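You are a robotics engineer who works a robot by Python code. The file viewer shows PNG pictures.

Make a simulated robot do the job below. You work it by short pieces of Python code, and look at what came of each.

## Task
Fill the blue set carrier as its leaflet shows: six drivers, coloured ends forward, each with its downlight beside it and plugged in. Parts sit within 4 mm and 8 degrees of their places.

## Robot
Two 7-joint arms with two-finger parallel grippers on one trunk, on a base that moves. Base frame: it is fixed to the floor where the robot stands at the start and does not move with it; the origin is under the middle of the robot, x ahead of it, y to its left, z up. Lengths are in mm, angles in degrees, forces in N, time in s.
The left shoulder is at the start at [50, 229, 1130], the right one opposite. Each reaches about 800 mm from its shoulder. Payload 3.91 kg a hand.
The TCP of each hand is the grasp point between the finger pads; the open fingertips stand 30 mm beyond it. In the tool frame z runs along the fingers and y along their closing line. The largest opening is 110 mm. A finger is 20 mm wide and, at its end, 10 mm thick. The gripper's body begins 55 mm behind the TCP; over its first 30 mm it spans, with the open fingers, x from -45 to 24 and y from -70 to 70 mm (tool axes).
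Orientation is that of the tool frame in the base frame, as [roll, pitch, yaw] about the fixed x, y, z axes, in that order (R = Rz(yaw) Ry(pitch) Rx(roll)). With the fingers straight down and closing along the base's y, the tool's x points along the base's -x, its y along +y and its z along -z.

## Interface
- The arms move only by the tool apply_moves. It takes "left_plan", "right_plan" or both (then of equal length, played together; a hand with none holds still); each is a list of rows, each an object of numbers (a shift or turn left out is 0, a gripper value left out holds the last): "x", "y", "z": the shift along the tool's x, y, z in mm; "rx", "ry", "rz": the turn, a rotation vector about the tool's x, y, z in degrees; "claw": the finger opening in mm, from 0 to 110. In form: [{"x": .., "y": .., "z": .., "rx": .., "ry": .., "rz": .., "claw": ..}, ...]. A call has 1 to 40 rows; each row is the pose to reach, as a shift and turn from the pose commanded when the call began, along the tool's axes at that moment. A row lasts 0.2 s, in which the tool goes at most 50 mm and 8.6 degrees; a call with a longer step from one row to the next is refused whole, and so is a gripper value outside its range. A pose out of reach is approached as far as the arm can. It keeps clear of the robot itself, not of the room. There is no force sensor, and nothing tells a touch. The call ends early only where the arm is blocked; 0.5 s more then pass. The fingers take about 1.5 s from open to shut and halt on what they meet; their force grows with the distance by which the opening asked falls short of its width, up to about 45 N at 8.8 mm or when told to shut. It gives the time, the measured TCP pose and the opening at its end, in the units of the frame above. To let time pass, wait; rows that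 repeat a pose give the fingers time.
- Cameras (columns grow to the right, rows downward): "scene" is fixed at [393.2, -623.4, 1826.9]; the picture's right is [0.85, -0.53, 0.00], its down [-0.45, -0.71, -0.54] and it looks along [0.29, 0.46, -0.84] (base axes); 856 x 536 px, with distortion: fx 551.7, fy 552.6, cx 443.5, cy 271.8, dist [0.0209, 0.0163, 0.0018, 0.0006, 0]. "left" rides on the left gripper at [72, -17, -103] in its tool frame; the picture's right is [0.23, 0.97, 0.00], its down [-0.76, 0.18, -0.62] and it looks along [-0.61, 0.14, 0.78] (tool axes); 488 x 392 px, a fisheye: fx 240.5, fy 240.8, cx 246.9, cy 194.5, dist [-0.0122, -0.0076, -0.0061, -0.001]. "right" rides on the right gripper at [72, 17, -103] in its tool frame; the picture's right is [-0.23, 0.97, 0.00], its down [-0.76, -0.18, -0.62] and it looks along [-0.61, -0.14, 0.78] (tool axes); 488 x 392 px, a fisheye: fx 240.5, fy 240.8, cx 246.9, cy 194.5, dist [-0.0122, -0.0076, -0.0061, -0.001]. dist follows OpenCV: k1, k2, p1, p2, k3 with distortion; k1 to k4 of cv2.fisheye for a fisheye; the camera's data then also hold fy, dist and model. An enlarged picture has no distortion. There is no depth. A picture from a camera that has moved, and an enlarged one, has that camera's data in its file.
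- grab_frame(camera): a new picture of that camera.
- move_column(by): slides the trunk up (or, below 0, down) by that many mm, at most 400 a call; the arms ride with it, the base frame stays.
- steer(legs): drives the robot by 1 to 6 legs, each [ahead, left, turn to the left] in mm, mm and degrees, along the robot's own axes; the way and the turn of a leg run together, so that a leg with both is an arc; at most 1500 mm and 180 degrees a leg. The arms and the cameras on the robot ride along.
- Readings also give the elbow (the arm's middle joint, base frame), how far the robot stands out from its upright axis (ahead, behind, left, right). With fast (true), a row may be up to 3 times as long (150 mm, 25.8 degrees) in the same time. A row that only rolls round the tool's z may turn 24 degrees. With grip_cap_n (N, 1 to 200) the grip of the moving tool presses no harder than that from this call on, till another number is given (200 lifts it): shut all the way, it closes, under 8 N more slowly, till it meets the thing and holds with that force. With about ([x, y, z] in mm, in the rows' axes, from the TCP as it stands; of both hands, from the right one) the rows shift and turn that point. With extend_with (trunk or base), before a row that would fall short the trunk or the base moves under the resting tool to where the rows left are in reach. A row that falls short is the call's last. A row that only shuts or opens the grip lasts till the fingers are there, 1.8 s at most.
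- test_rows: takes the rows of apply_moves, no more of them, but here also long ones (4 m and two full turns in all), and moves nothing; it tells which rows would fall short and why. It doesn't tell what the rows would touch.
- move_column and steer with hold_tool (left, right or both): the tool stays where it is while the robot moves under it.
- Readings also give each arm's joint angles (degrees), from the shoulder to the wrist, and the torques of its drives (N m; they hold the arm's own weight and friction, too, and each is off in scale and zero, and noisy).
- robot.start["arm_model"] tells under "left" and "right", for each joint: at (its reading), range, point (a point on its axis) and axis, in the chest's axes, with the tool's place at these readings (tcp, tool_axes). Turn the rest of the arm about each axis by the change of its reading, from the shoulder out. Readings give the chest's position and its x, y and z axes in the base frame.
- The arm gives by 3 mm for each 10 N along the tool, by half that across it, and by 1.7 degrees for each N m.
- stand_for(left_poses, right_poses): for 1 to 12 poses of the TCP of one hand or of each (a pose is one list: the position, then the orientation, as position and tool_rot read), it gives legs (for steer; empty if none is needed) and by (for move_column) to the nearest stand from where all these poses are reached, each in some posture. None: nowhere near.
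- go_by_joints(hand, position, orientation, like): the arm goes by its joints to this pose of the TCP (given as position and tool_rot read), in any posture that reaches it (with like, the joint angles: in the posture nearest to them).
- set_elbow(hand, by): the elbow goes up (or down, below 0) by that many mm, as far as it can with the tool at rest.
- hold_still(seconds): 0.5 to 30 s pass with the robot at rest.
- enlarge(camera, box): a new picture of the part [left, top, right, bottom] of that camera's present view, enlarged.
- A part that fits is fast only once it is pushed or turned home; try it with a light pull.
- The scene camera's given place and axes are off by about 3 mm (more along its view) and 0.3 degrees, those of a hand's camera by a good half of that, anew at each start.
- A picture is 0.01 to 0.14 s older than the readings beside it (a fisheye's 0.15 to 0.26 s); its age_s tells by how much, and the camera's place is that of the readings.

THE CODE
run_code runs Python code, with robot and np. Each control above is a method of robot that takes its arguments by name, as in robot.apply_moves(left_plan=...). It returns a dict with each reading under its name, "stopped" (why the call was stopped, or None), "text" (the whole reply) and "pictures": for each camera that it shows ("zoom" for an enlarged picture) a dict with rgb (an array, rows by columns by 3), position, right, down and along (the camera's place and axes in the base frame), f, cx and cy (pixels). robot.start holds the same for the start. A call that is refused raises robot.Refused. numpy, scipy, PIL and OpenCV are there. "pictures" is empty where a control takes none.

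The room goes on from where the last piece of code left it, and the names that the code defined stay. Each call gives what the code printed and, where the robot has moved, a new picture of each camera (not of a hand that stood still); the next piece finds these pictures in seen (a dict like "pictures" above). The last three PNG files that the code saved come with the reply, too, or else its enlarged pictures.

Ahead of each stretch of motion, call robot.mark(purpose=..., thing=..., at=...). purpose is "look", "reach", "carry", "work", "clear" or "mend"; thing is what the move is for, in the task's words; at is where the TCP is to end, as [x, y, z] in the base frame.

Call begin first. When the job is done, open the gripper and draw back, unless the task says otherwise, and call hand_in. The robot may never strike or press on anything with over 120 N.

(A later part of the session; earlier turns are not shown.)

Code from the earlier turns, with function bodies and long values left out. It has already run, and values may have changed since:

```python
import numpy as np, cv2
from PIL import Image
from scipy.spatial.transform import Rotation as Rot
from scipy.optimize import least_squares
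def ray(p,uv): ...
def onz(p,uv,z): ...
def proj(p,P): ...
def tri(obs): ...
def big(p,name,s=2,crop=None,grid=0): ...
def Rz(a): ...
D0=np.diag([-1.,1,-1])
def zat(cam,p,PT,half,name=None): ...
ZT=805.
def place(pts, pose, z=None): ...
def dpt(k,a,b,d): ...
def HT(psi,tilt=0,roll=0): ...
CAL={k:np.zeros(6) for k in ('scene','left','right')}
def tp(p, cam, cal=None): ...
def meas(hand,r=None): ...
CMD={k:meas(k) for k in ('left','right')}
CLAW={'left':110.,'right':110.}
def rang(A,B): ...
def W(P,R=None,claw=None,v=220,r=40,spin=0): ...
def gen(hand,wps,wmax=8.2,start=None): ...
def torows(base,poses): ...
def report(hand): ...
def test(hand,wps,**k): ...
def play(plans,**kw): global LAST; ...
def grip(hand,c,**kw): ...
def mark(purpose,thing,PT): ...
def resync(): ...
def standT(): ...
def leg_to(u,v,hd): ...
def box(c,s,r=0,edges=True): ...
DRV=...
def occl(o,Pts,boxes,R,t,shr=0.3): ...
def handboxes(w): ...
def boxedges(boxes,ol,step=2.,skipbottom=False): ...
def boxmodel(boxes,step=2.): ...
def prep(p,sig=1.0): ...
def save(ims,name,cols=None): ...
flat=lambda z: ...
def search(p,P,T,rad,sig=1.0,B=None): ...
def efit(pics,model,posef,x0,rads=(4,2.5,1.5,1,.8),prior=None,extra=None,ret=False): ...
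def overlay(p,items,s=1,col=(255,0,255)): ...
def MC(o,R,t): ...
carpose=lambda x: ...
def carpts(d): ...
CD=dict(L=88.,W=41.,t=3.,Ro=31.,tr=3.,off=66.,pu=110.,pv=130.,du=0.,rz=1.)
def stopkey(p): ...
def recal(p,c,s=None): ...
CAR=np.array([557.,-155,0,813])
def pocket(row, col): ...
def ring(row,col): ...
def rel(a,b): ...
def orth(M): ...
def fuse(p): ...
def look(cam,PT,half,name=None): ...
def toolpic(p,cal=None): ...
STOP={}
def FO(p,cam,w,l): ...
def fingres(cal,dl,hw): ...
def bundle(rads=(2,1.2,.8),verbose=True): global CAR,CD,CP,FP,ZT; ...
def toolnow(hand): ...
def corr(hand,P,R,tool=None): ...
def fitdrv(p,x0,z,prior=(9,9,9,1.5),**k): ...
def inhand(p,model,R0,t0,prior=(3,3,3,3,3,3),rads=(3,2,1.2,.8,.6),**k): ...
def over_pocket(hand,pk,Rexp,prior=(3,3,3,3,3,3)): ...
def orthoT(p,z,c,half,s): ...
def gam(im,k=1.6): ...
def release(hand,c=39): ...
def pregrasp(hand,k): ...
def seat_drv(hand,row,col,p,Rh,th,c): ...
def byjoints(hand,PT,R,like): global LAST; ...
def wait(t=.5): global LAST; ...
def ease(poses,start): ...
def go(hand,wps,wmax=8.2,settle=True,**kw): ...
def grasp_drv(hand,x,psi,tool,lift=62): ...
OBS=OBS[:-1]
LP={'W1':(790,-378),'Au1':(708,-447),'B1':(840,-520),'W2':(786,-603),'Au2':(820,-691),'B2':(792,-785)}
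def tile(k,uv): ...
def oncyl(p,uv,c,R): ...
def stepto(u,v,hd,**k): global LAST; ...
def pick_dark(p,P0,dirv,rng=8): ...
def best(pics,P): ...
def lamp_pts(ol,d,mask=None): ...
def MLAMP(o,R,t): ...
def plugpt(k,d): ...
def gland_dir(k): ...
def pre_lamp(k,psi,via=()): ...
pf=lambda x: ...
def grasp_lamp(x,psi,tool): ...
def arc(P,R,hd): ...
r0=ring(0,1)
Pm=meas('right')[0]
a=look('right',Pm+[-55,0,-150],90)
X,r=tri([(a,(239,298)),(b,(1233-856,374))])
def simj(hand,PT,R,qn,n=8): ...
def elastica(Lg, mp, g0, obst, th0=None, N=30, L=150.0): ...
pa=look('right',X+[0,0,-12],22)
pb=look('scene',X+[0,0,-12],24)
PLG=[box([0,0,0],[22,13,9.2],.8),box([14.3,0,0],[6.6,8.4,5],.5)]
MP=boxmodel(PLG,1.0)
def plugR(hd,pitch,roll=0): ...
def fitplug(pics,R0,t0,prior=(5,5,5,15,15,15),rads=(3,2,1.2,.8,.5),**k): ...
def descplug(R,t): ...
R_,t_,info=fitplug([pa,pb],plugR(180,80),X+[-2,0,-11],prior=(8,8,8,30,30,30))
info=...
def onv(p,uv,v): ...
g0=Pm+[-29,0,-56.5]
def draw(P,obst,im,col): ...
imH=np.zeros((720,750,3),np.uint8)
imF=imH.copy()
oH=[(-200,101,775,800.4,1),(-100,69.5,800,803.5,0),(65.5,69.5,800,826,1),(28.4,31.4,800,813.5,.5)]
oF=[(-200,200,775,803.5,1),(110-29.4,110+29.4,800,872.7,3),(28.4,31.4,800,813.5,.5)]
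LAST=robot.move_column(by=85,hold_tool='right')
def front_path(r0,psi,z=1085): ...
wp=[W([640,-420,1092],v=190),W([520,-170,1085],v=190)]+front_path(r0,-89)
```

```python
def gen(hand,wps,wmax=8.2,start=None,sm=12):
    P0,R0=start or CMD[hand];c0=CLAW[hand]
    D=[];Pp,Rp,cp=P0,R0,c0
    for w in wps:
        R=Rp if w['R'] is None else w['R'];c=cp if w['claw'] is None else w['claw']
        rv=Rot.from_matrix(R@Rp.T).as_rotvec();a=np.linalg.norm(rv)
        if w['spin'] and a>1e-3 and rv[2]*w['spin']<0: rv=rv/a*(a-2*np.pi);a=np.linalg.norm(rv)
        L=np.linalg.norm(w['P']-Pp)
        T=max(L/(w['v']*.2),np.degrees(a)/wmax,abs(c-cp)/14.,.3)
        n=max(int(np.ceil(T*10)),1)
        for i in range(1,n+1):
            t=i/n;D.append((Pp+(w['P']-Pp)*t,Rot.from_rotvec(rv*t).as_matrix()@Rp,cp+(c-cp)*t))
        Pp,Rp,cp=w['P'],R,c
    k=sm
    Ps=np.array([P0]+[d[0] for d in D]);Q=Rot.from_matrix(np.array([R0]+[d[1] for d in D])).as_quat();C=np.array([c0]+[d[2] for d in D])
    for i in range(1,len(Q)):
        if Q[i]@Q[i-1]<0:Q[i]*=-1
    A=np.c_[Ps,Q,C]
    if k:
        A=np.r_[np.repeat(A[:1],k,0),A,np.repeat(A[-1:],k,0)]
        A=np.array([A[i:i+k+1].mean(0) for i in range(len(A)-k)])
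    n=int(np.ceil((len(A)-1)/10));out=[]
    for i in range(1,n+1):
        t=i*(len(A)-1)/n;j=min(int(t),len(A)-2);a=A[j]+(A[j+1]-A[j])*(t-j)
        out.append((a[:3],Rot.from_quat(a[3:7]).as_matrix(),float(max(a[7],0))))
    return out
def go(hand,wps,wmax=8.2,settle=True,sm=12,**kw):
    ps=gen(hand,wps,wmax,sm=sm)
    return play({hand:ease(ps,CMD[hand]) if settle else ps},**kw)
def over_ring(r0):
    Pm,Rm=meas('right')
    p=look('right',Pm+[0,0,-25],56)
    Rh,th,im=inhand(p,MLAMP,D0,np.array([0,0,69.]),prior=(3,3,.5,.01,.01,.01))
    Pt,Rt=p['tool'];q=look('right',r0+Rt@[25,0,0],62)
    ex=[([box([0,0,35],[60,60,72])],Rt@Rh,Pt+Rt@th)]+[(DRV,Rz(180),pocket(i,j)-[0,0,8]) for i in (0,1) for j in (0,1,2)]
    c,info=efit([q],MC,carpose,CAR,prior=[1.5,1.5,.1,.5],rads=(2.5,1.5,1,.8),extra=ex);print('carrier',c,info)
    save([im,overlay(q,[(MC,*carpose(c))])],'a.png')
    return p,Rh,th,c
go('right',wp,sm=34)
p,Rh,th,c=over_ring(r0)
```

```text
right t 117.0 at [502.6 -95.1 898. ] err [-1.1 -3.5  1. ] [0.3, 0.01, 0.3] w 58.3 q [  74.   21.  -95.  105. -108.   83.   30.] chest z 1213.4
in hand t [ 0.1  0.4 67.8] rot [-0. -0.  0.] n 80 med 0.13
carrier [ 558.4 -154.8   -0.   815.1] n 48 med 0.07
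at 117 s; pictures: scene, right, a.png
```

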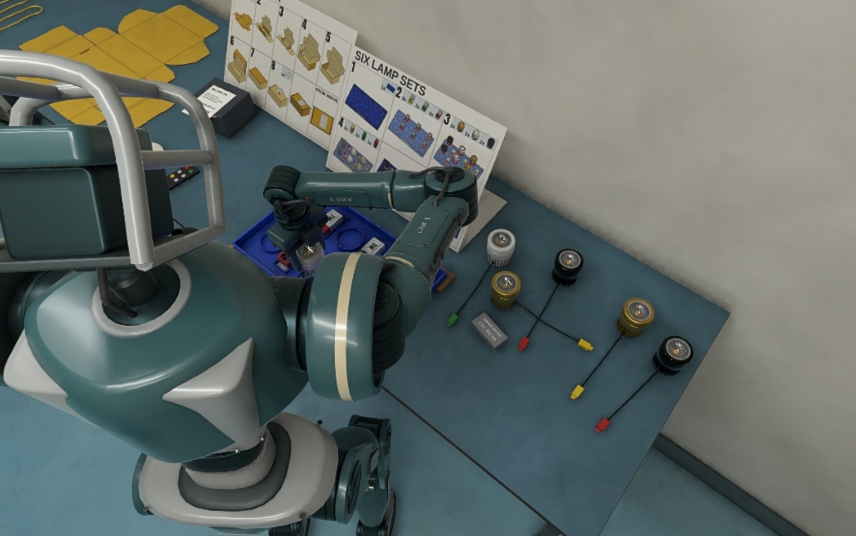

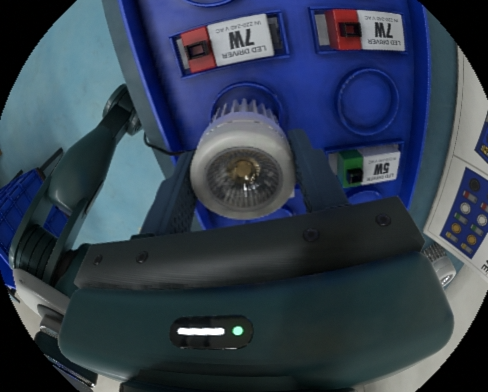

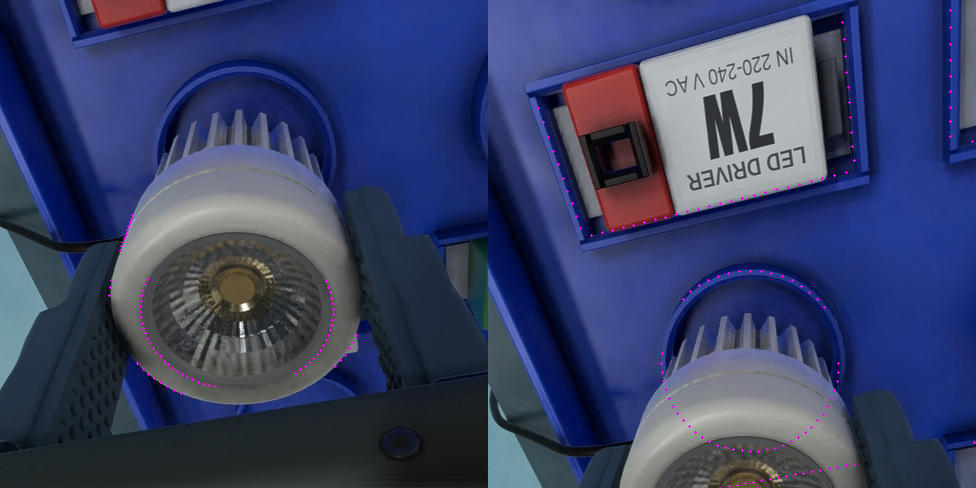

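```python
def ridge(d):
    P=[];T=[];B=[]
    for iu in (-.5,.5):
        for iv in (1,0,-1):
            c=np.array([iu*110,iv*130,0])
            for ax,(a,b) in enumerate([(d[0],d[1]),(d[1],d[0])]):
                e=np.eye(3)[ax];g=np.eye(3)[1-ax];nn=24 if ax==0 else 10
                for sgn in (-1,1):
                    for tt in np.linspace(-1,1,nn)*(a/2-6):
                        P+=[c+e*tt+g*sgn*b/2,c+e*tt+g*sgn*(b/2-d[2])];T+=[e,e];B+=[-g*sgn,g*sgn]
            c=c+[0,d[3],d[4]]
            for a in np.arange(0,360,5):
                g=np.array([np.cos(np.radians(a)),np.sin(np.radians(a)),0]);e=np.cross([0,0,1],g)
                P+=[c+g*d[5],c+g*(d[5]-d[6])];T+=[e,e];B+=[-g,g]
    return np.array(P),np.array(T),np.array(B)
rd0=np.array([87.5,40.6,2,64,2.2,31.5,1.8]);RP=ridge(rd0);RJ=np.array([ridge(rd0+np.eye(7)[i])[0]-RP[0] for i in range(7)])
cp=[recal(p_,CAL[p_['cam']],STOP.get(stopkey(p_))) for k_,p_ in OBS if k_=='C' and p_['cam']!='scene' and p_['position'][0]>380][:8]
y=np.r_[np.zeros(7),np.tile(CAR,len(cp))]
for rad in (1.2,.8,.6):
    M=[]
    for i,q in enumerate(cp):
        R_,t_=carpose(y[7+4*i:]);P=(RP[0]+np.tensordot(y[:7],RJ,1))@R_.T+t_;uv=proj(q,P)
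        k=(uv>0).all(1)&(uv<488).all(1)&~occl(q['position'],P,handboxes(q['w']),q['tool'][1],q['tool'][0],0);idx=np.where(k)[0]
        sc=q['f']/np.median((P[k]-q['position'])@q['along']);e,n,w,ok=search(q,P[k],RP[1][k],max(2.5,rad*sc),B=RP[2][k]);M.append((q,idx[ok],e[ok],n[ok],w[ok],sc))
    def f(y):
        r=[]
        for i,(q,idx,e,n,w,sc) in enumerate(M):
            R_,t_=carpose(y[7+4*i:]);P=(RP[0][idx]+np.tensordot(y[:7],RJ[:,idx],1))@R_.T+t_;r.append(((proj(q,P)-e)*n).sum(1)*w/sc)
        return np.concatenate(r+[(y[7:].reshape(-1,4)-CAR).ravel()*.3])
    y=least_squares(f,y,loss='cauchy',f_scale=.25).x
RD=rd0+y[:7];print(RD.round(2).tolist(),np.median(np.abs(f(y))));print(y[7:].reshape(-1,4))
RP=ridge(RD)
def MR(o,R,t): return RP
CD['off']=RD[3]
def fitcar(q,ex,x0=None,prior=(1.5,1.5,.1,.7)):
    ex=ex+[(DRV,Rz(180),pocket(i,j)-[0,0,8]) for i in (0,1) for j in (0,1,2)]
    return efit(q,MR,carpose,CAR if x0 is None else x0,prior=list(prior),rads=(2,1.2,.8,.6),extra=ex)
Pt,Rt=p['tool'];qs=[look('right',r0+Rt@[35,0,0],55),look('right',r0+[75,20,0],55)]
c,info=fitcar(qs,[([box([0,0,35],[60,60,72])],Rt@Rh,Pt+Rt@th)]);print(c,info)
save([overlay(q,[(MR,*carpose(c))]) for q in qs],'a.png')
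```

```text
[87.51, 40.63, 2.07, 64.0, 2.06, 31.49, 1.7] 0.059207620622307486
[[ 558.5 -155.7   -0.1  812. ]
 [ 558.6 -155.5    0.   812.2]
 [ 558.6 -155.7   -0.   811.8]
 [ 558.5 -155.6   -0.   812. ]
 [ 558.9 -155.7   -0.   811.4]
 [ 558.6 -155.9   -0.1  812.5]
 [ 558.6 -155.8   -0.   812.3]
 [ 558.6 -155.7   -0.   812.1]]
[ 559.1 -155.3   -0.1  811.9] n 409 med 0.08
at 117 s; pictures: a.png
```

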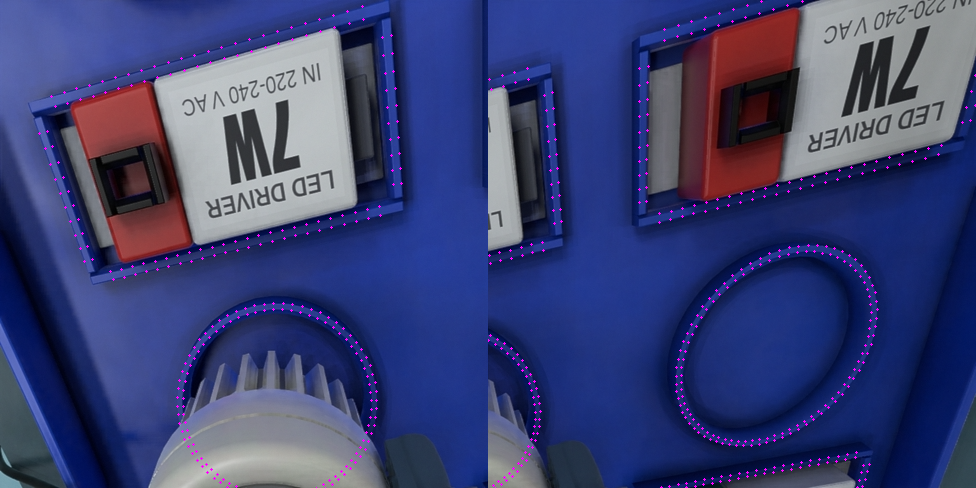

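```python
CAR=np.array([558.7,-155.6,-.03,811.9]);ZF=803.9
qt=toolpic(qs[0]);F=np.array([onz(qt,uv,68.8) for uv in [(272,351),(246,354),(297,354),(222,364),(320,363)]]);print(F,np.linalg.norm(F[:,:2]-th[:2],axis=1))
def ringc(c,row,col):
    R,t=carpose(c);return t+R@[(row-.5)*110,(1-col)*130+64,0]
def seat_lamp(row,col,p,th,c,psi):
    tgt=ringc(c,row,col);tgt[2]=c[3]-7.7
    Rt=HT(psi);Pt=tgt-Rt@np.array([th[0],th[1],68.8])
    P,R=corr('right',Pt,Rt,p['tool'])
    go('right',[W(P+[0,0,15],R,v=50),W(P,R,v=35)])
    Pm,Rm=meas('right');qs=[look('right',tgt+Rm@[35,0,0],55),look('right',tgt+[75*(1-2*row),20,0],55)]
    Pq,Rq=qs[0]['tool'];td=Pq+Rq@[th[0],th[1],68.8]
    c2,info=fitcar(qs,[([box([0,0,35],[60,60,72])],np.eye(3),td)])
    e=td-ringc(c2,row,col)+[0,0,8];print('carrier',c2,info,'lamp off',e)
    save([gam(qs[0]['rgb'])],'a.png');return e
e=seat_lamp(0,1,p,th,c,-89)
b=look('left',[400,-92,760],90)
save([np.array(Image.open('a.png')),b['rgb']],'a.png')
```

```text
[[25.   6.5 68.8]
 [25.9 -0.7 68.8]
 [22.7 13.  68.8]
 [24.8 -7.9 68.8]
 [18.9 18.7 68.8]] [25.7 25.8 25.9 26.1 26.2]
right t 118.5 at [503.7 -90.3 874.6] err [-1.9 -1.9  2.8] [0.03, 0.02, 0.11] w 58.3 q [  72.   20.  -97.  101. -110.   81.   29.] chest z 1213.5
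carrier [ 558.9 -154.5   -0.1  813.6] n 376 med 0.08 lamp off [ 0.2 -0.4  0.6]
at 119 s; pictures: scene, right, a.png
```

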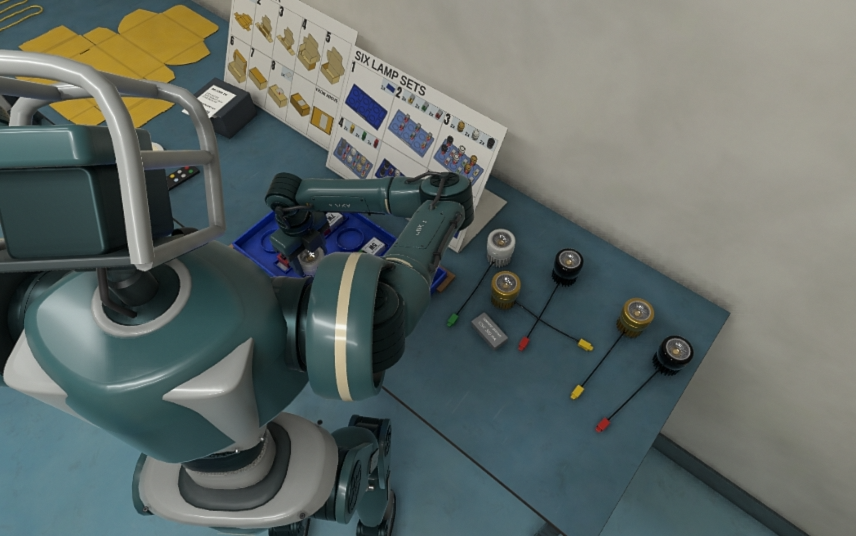

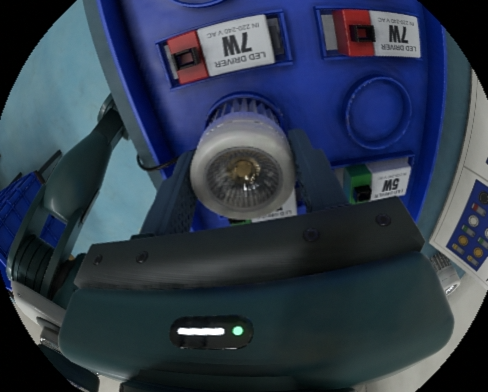

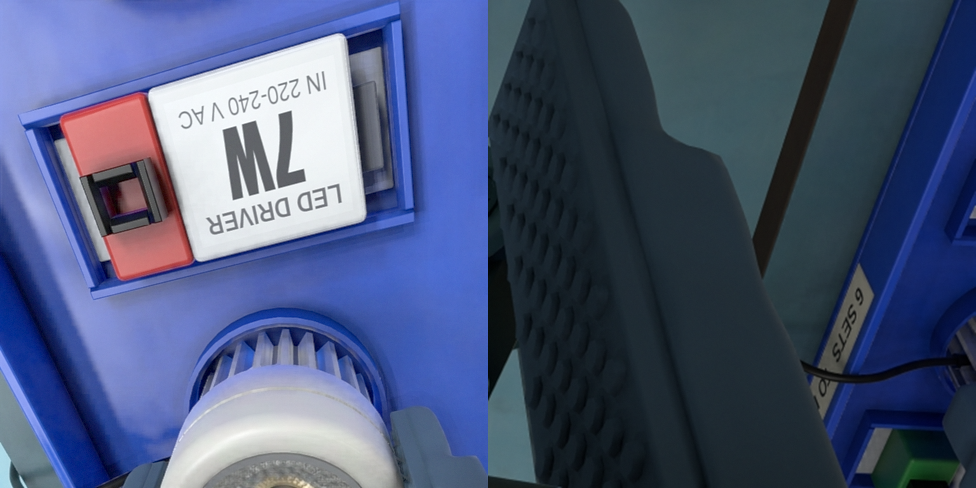

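```python
def leave(thing):
    mark('clear',thing,CMD['right'][0]+[0,0,60]);grip('right',68);return [W(CMD['right'][0]+[0,0,62],None,76,v=180)]
via=leave('white downlight')
mark('reach','gold downlight',[*LP['Au1'],ZT+69])
p,x=pre_lamp('Au1',0,via+[W([600,-300,945],HT(-40))])
r0=ring(0,2);P=np.array([x[0],x[1],869.])
test('right',[W(P)]+arc(P,HT(0),272)+[W([640,-400,1100],HT(-50),v=190),W([500,-250,1085],HT(-96),v=190)]+front_path(r0,-96)+[W([r0[0],r0[1],872])])
```

```text
right t 119.1 at [503.6 -90.4 872.4] err [-2.1 -2.   0.6] [0.03, 0.02, 0.11] w 68.3 q [  72.   20.  -97.  101. -110.   81.   29.] chest z 1213.4
right t 122.8 at [ 706.7 -454.6  918.2] err [-0.8 -2.2  0.8] [0.1, -0.2, 0.2] w 77.8 q [  75.   90.  -95.  114.  -99.   71. -119.] chest z 1213.4
Au1 [ 707.5 -452.4] [ 707.5 -451.7  799.5] n 136 med 0.06
33 rows: every row is in reach
at 123 s; pictures: scene, right, a.png
```

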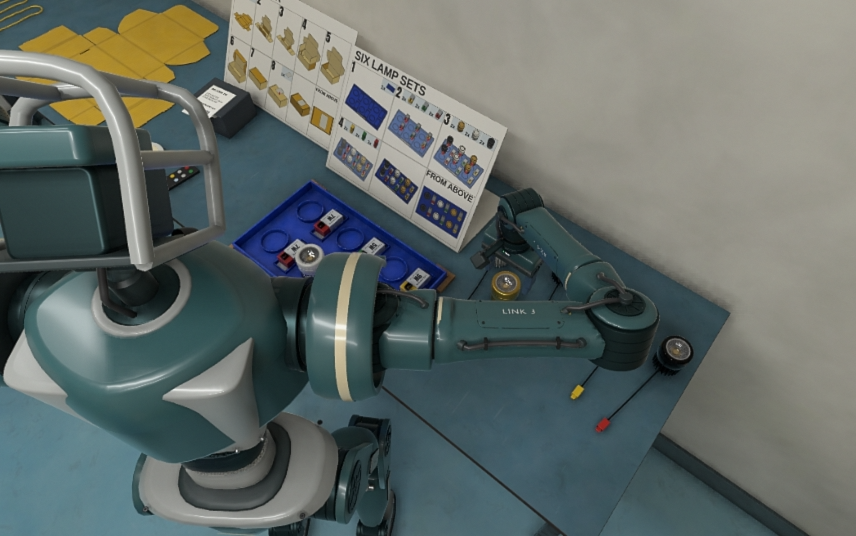

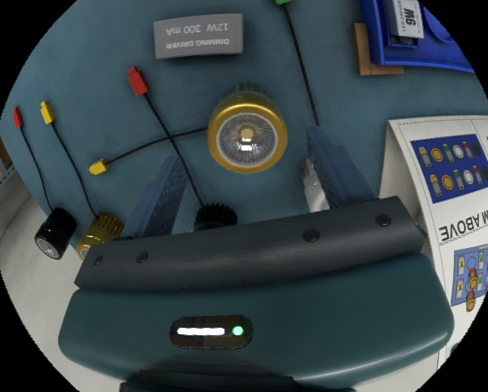

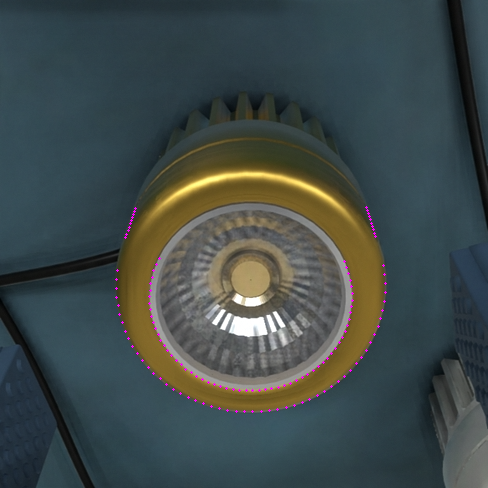

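```python
g=onz(p,(100,260),ZT+12.3)[:2]-x[:2];print('gland',np.degrees(np.arctan2(g[1],g[0]))%360)
P,R=grasp_lamp(x,0,p['tool'])
mark('carry','gold downlight',[r0[0],r0[1],ZF+69])
go('right',arc(P,R,273)+[W([640,-400,1100],HT(-50),v=190),W([500,-250,1085],HT(-95),v=190)]+front_path(r0,-95),sm=34)
def over_ring(row,col):
    r0=ring(row,col);Pm,Rm=meas('right')
    p=look('right',Pm+[0,0,-25],56)
    Rh,th,im=inhand(p,MLAMP,D0,np.array([0,0,68.5]),prior=(3,3,.3,.01,.01,.01))
    Pt,Rt=p['tool'];qs=[look('right',r0+Rt@[35,0,0],55),look('right',r0+[75*(1-2*row),20,0],55)]
    c,info=fitcar(qs,[([box([0,0,35],[60,60,72])],Rt@Rh,Pt+Rt@th)]+LEX());print('carrier',c,info)
    save([im,overlay(qs[0],[(MR,*carpose(c))])],'a.png')
    return p,Rh,th,c
PLACED=[(0,1)]
def LEX(): return [([box([0,0,35],[58,58,72])],np.eye(3),ring(*rc)-[0,0,8]) for rc in PLACED]
p,Rh,th,c=over_ring(0,2)
```

```text
gland 275.14254566827805
right t 124.0 at [ 708.4 -453.1  868.3] err [-0.5 -3.   0.6] [0.02, 0.01, 0.26] w 74.3 q [  70.   86.  -98.  109. -102.   64. -118.] chest z 1213.4
right t 125.4 at [ 708.4 -453.1  868.3] err [-0.5 -3.   0.6] [0.02, 0.01, 0.26] w 58.4 q [  70.   86.  -98.  109. -102.   64. -118.] chest z 1213.4
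right t 132.7 at [ 502.3 -223.9  896.7] err [-1.4 -2.3 -0.3] [0.09, -0.11, 0.1] w 58.4 q [  72.   43.  -98.  129. -114.   83.   40.] chest z 1212.9
in hand t [ 0.9  0.3 67.4] rot [ 0. -0. -0.] n 82 med 0.05
carrier [ 559.9 -154.4   -0.1  811.1] n 461 med 0.08
at 133 s; pictures: scene, right, a.png
```

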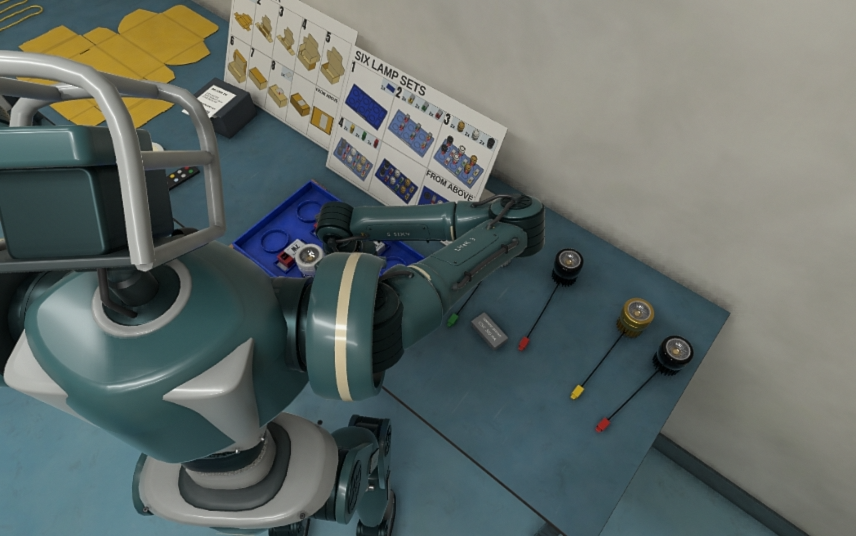

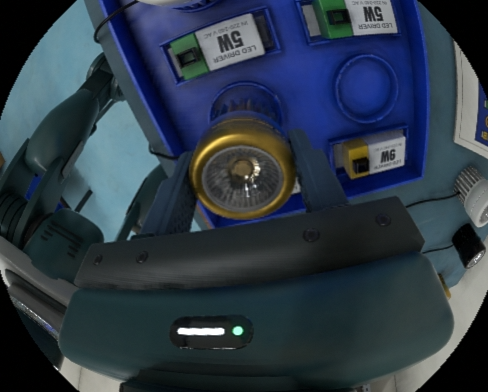

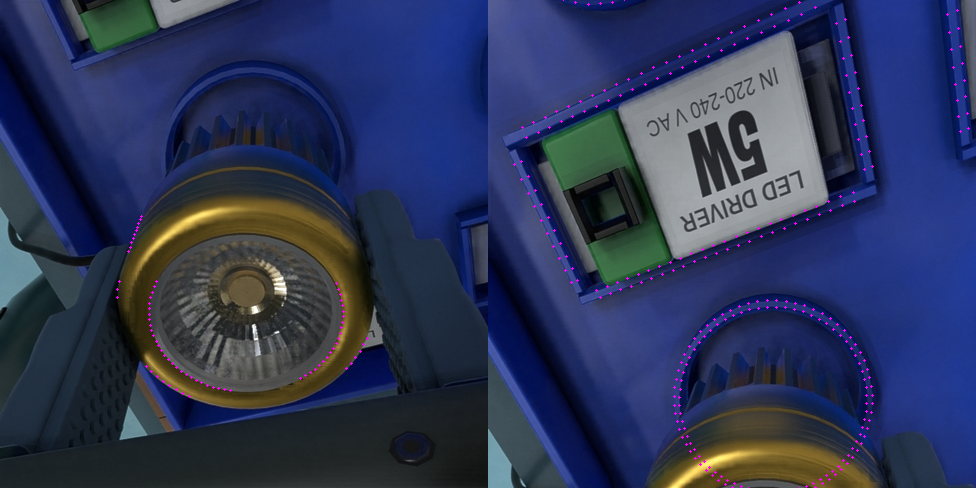

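```python
def seat_lamp(row,col,p,th,c,psi):
    tgt=ringc(c,row,col);tgt[2]=c[3]-7.7
    Rt=HT(psi);off=np.array([th[0],th[1],th[2]+1.0]);Pt=tgt-Rt@off
    P,R=corr('right',Pt,Rt,p['tool'])
    go('right',[W(P+[0,0,15],R,v=50),W(P,R,v=35)])
    Pm,Rm=meas('right');qs=[look('right',tgt+Rm@[35,0,0],55),look('right',tgt+[75*(1-2*row),20,0],55)]
    Pq,Rq=qs[0]['tool'];td=Pq+Rq@off
    c2,info=fitcar(qs,[([box([0,0,35],[60,60,72])],np.eye(3),td)]+LEX())
    e=td-ringc(c2,row,col)+[0,0,8];print('carrier',c2,info,'lamp off',e)
    save([gam(qs[0]['rgb'])],'b.png');return e
e=seat_lamp(0,2,p,th,c,-95)
assert np.abs(e[:2]).max()<2 and e[2]<2.5
PLACED.append((0,2))
via=leave('gold downlight')
mark('reach','white downlight',[*LP['W1'],ZT+69])
p,x=pre_lamp('W1',-42,via+[W([690,-350,950],HT(-55))])
def back_path(r0,psi):
    v=r0[1]
    return [W([522,v,1108],HT(psi),v=170),W([520,v,1068],v=90),W([560,v,1040],v=100),W([598,v,998],v=100),W([618,v,950],v=100),W([r0[0]+1,v,912],v=90),W([r0[0],v,897],v=60)]
r0=ring(1,1);P=np.array([x[0],x[1],869.])
test('right',[W(P)]+arc(P,HT(-42),185)+[W([600,-200,1112],v=190)]+back_path(r0,-46.6)+[W([r0[0],r0[1],872])])
```

```text
right t 134.2 at [ 504.2 -220.9  871.8] err [-1.4 -1.9  0.1] [0.29, -0.09, 0.22] w 58.4 q [  69.   42. -100.  126. -118.   80.   38.] chest z 1212.9
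carrier [ 559.5 -154.2   -0.1  812. ] n 400 med 0.08 lamp off [0.2 0.4 0.8]
right t 134.8 at [ 504.2 -220.8  871.6] err [-1.4 -1.8 -0.1] [0.29, -0.09, 0.22] w 68.2 q [  69.   42. -100.  126. -118.   80.   38.] chest z 1212.9
right t 137.7 at [ 788.9 -385.5  918.9] err [-1.2 -3.3  1.5] [0.01, -0.14, 0.2] w 77.7 q [ 80.  72. -96.  93. -94.  74. -80.] chest z 1212.9
W1 [ 790.  -382.2] [ 789.9 -381.2  801.3] n 137 med 0.12
34 rows: every row is in reach
at 138 s; pictures: scene, right, b.png, a.png
```

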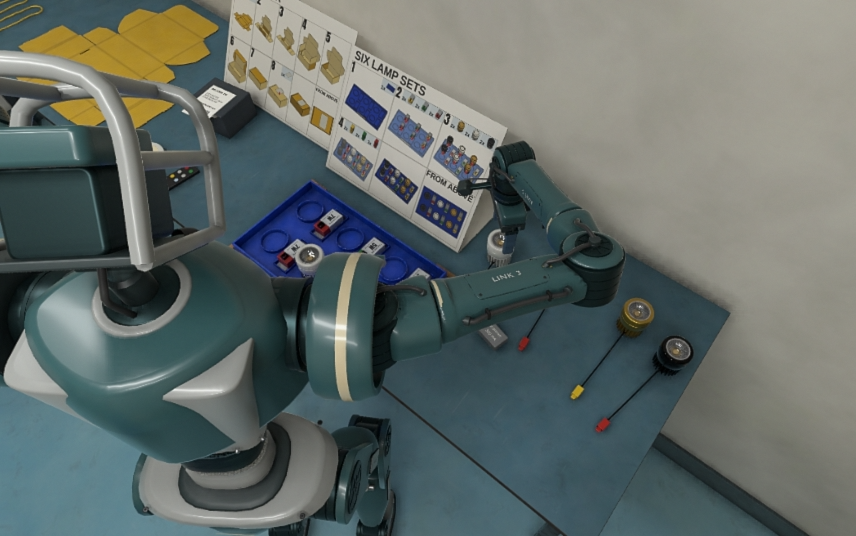

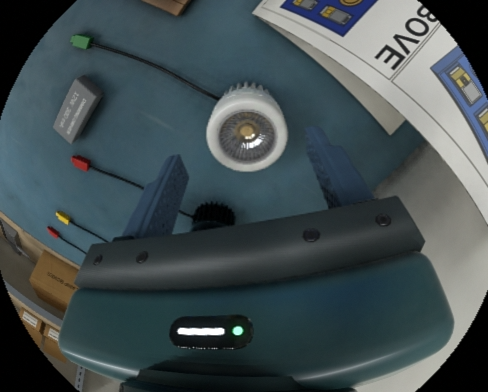

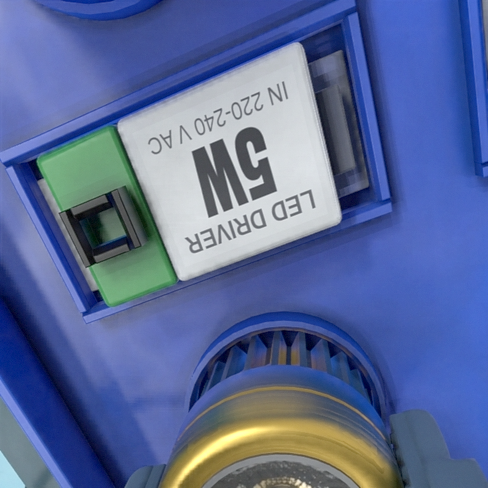

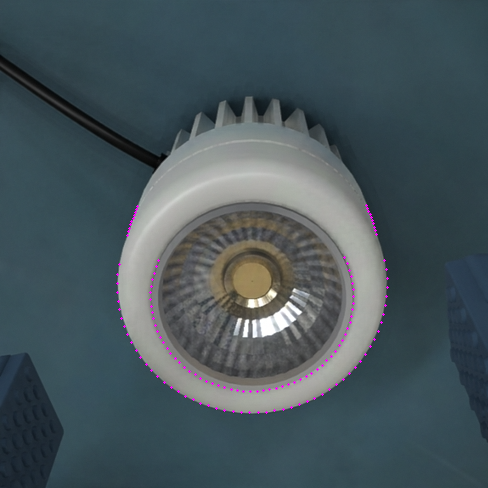

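```python
CMD['right']=(CMD['right'][0]+[-1.1,-2.3,.5],Rz(.2)@CMD['right'][1])
P,R=grasp_lamp(x,-42,p['tool'])
mark('carry','white downlight',[r0[0],r0[1],ZF+69])
bp=back_path(r0,-46.6)
go('right',arc(P,R,185)+[W([600,-200,1112],v=190)]+bp[:1],sm=34)
Pm=meas('right')[0]
a=look('right',Pm+[-50,0,-190],75);b=look('left',Pm+[-50,0,-190],90)
save([a['rgb'],b['rgb']],'a.png')
```

```text
right t 139.0 at [ 790.2 -380.5  869.9] err [0.4 0.9 2.1] [0.34, -0.27, -0.13] w 74.2 q [ 74.  68. -97.  88. -95.  68. -81.] chest z 1212.9
right t 140.0 at [ 790.2 -380.3  869.8] err [0.5 1.1 2. ] [0.34, -0.27, -0.13] w 58.3 q [ 74.  68. -97.  88. -95.  68. -81.] chest z 1212.9
right t 144.6 at [ 522.2  -90.4 1108.4] err [0.2 1.2 0.4] [-0.14, 0.0, -0.2] w 58.2 q [ 99.  22. -85. 104. -80.  96. -14.] chest z 1216.3
at 145 s; pictures: scene, right, a.png
```

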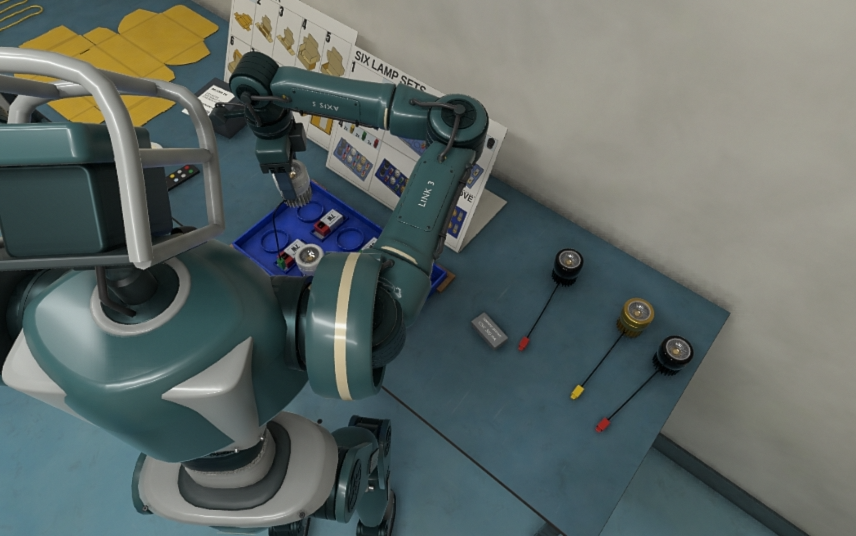

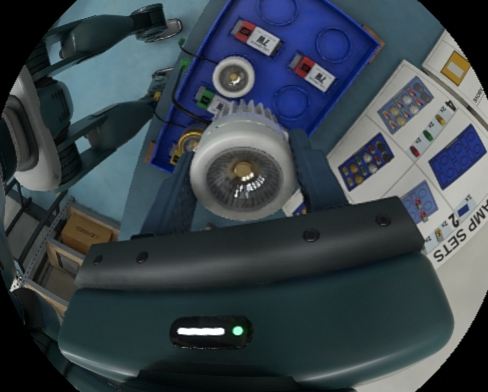

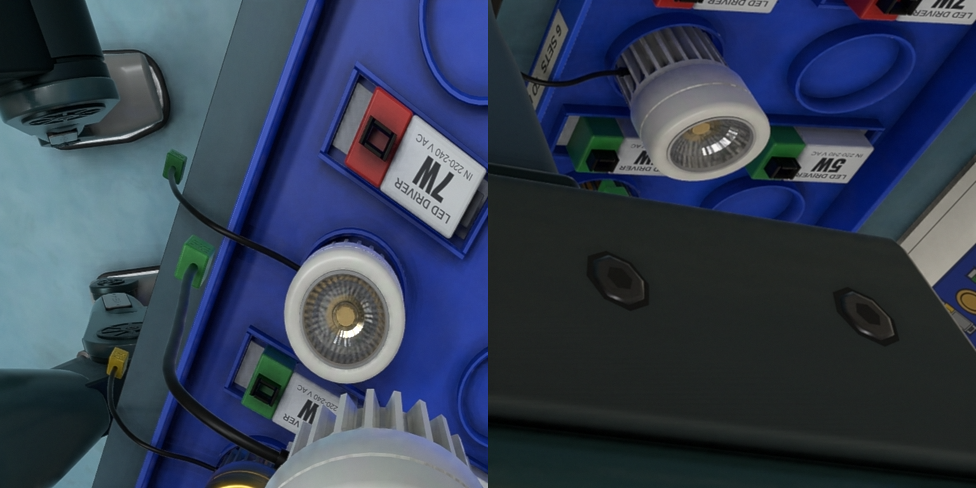

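```python
X0=onz(a,(193,268),Pm[2]-190);print(X0)
b=look('scene',X0,40);a2=look('right',X0,25)
save([a2['rgb'],b['rgb']],'a.png')
```

```text
[439.2 -96.  918.4]
at 145 s; pictures: a.png
```

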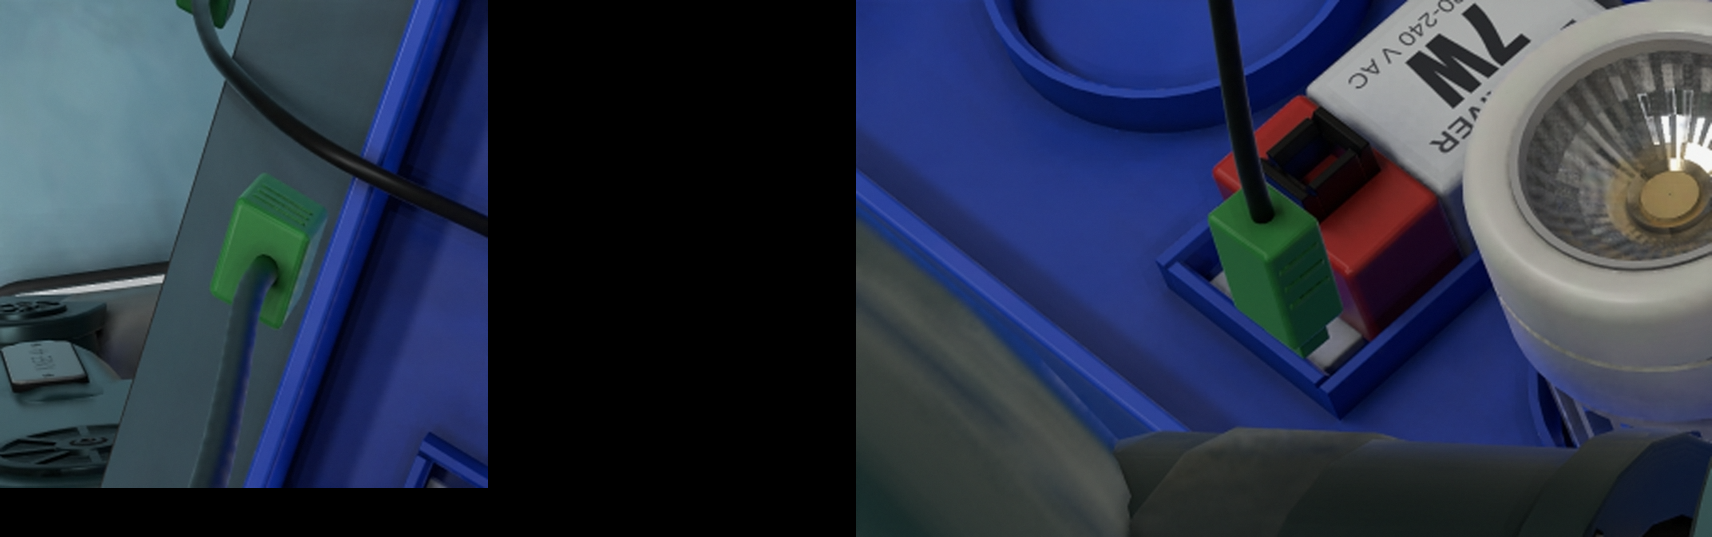

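```python
X,r=tri([(a2,(264,272)),(b,(1262-856,214))]);print(X,r,X-Pm)
R_,t_,info=fitplug([a2,b],plugR(180,80),X+[-2,0,-11],prior=(8,8,8,30,30,30),rads=(2,1.2,.8,.5));print(descplug(R_,t_),info)
save([overlay(q,[(MP,R_,t_)]) for q in (a2,b)],'a.png')
g0=Pm+[-29,0,-56.5]
print([(onv(a,uv,-91)-g0)[[0,2]] for uv in [(282,460),(230,430),(190,402),(170,375),(176,335),(186,295),(193,268)]])
```

```text
[441.2 -93.9 928.7] [0.19, 0.19] [ -81.    -3.4 -179.7]
c [439.1 -96.2 921. ] nose [-0.12, 0.01, -0.99] tilt-from-down 7.0 wide [0.04, -1.0, -0.02] n 141 med 0.13
[array([2.3, 5.6]), array([-12.1,   4.4]), array([-23.3,   0.8]), array([-31. ,  -8.5]), array([-37.1, -37.6]), array([-44.4, -77.7]), array([ -50.7, -113. ])]
at 145 s; pictures: a.png
```

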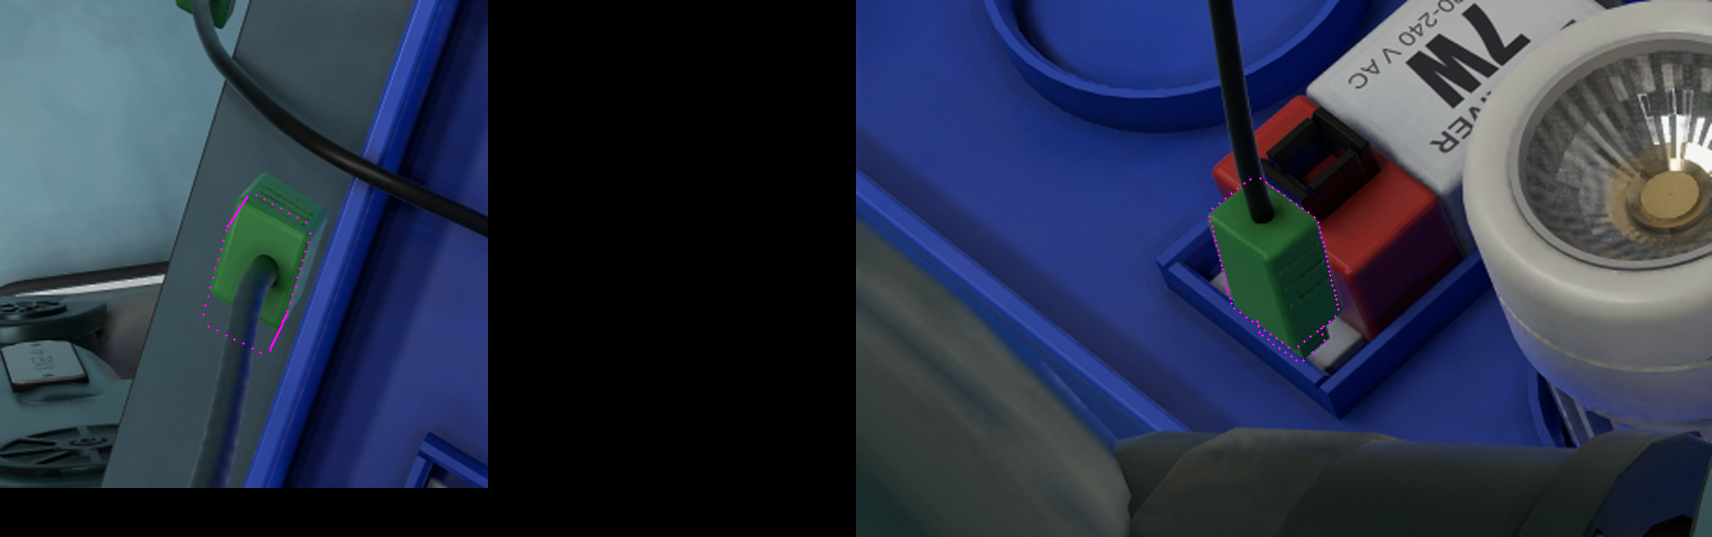

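```python
imF=np.zeros((520,750,3),np.uint8);imG=imF.copy()
for (Lg,mp),col in zip([(50,10),(55,30),(65,70)],[(255,80,80),(80,255,80),(80,160,255)]):
    th=np.radians(np.r_[[10]*1,[52]*15,[0]*12,[-30]*3]);P_,th=elastica(Lg,mp,np.array([28.,816]),oF,th);draw(P_,oF,imF,col);print('F',P_[30],np.degrees(th[-1]))
th=np.radians(np.r_[np.linspace(-10,-80,10),[-83]*21])
for u_,z_ in [(540,1075),(575,1035),(605,990),(622,945),(615,912),(614,897)]:
    P_,th=elastica(55,30,np.array([614-u_+28.,z_-56.5]),oF+[(110+65.5,110+69.5,800,826,1)],th);draw(P_-[0,100],[(a_,b_,c_-100,d_-100,r_) for a_,b_,c_,d_,r_ in oF[:2]],imG,(255,255,0)) if 0 else draw(P_,oF,imG,(255,255,0));print(u_,z_,P_[30],np.degrees(th[-1]))
save([imF,imG],'a.png')
```

```text
F [136.6 907.9] 22.65684373824861
F [146.4 880.9] -9.281724740901781
F [146.8 874.2] -18.20335568642135
540 1075 [154.9 888.9] -84.44370907374388
575 1035 [144.7 858.4] -71.96111291585152
605 990 [ 64.8 794.7] -89.99548528878358
622 945 [ 52.1 751.8] -89.98102305958538
615 912 [ 53.5 716.8] -89.90180934078082
614 897 [ 53.2 701.8] -89.92021420520972
at 145 s; pictures: a.png
```

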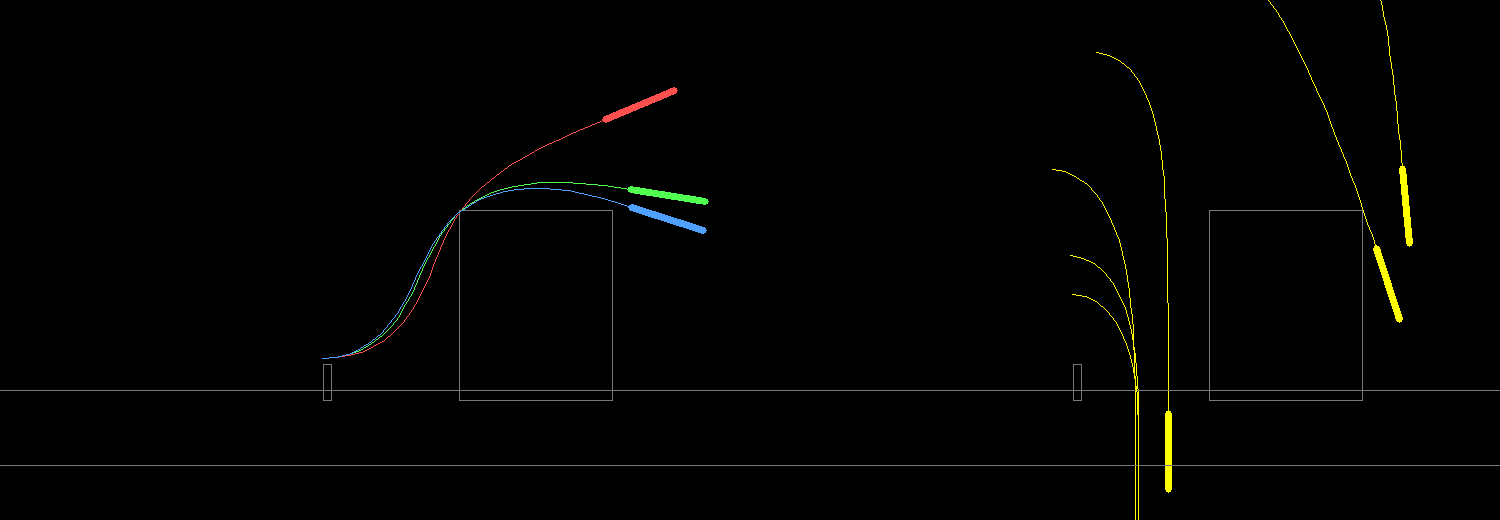

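```python
def back_path(r0,psi):
    v=r0[1]
    return [W([538,v,1105],HT(psi),v=170),W([546,v,1060],v=90),W([580,v,1026],v=100),W([608,v,988],v=100),W([623,v,945],v=100),W([r0[0]+2,v,912],v=90),W([r0[0],v,897],v=60)]
bp=back_path(r0,-47.6);bp[0]=W([536,r0[1],1090],HT(-47.6),v=90)
go('right',bp,sm=22)
p,Rh,th,c=over_ring(1,1)
a=look('right',[490,r0[1],870],70);b=look('left',[490,r0[1],870],80);s_=look('scene',[490,r0[1],870],70)
save([a['rgb'],b['rgb'],s_['rgb'][:488,180:668]],'b.png')
```

```text
right t 148.9 at [615.5 -91.3 897.5] err [1.8 0.4 0.5] [-0.14, 0.01, -0.0] w 58.2 q [  79.   26.  -98.   89. -100.   78.  -31.] chest z 1216.3
in hand t [-2.2 -1.2 70.9] rot [ 0.  0. -0.] n 79 med 0.12
carrier [ 559.  -154.1   -0.2  813. ] n 308 med 0.10
at 150 s; pictures: scene, right, a.png, b.png
```

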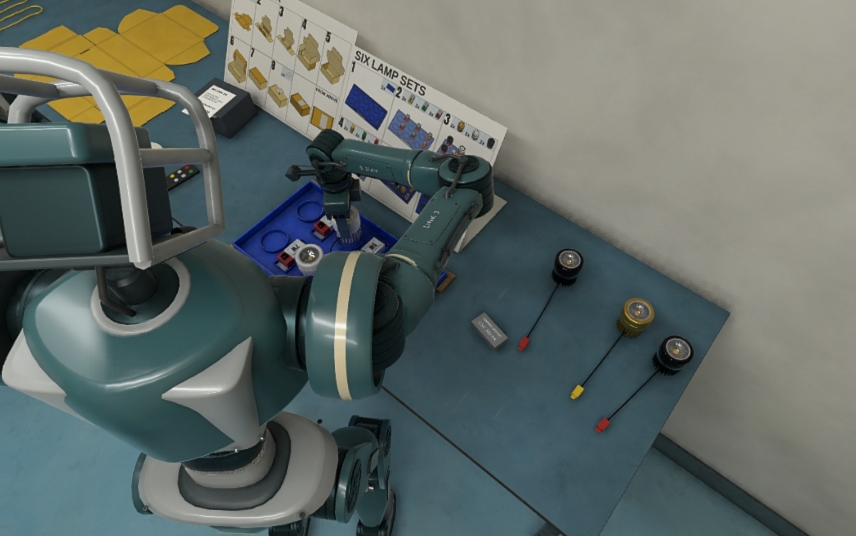

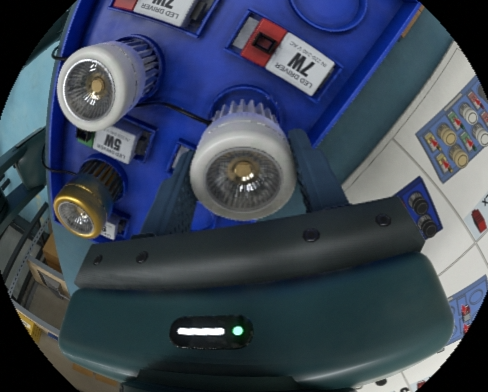

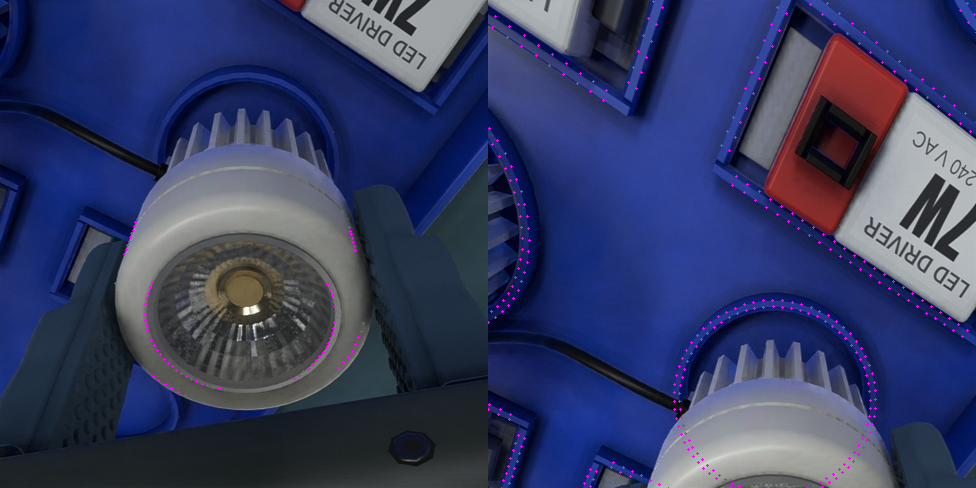

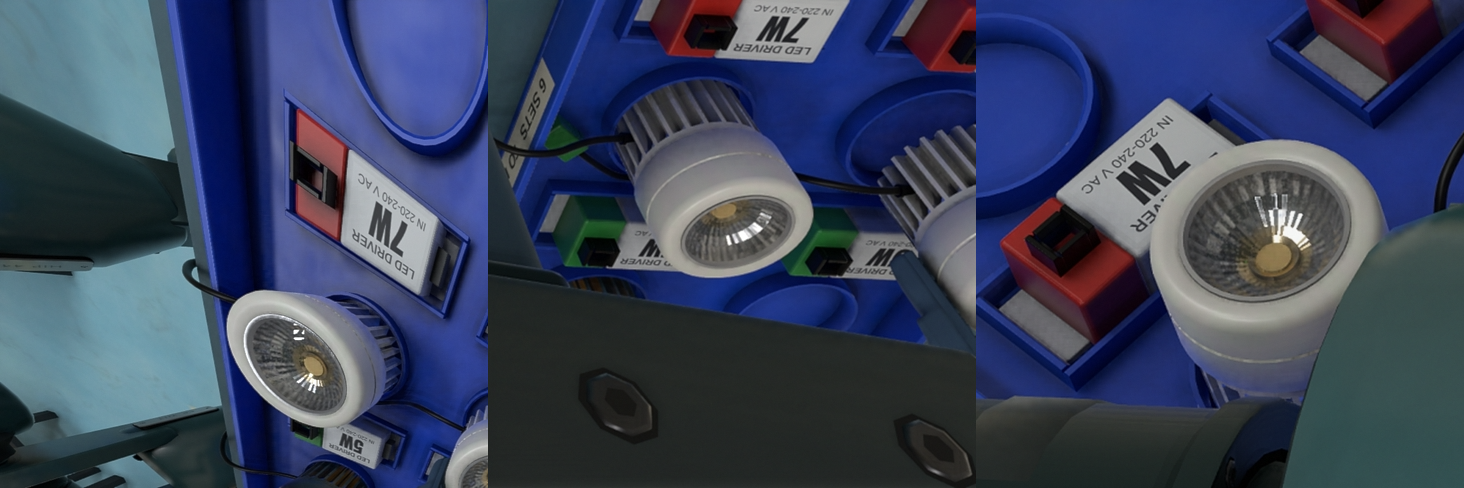

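```python
X=onz(b,(563-488,143),809);print(X)
b2=look('left',X,35);big(b2,'a.png',2)
print([onz(b2,uv,808.5) for uv in [(244,244)]])
```

```text
[ 456.3 -106.1  809. ]
[array([ 456.9, -106.9,  808.5])]
at 150 s; pictures: a.png
```

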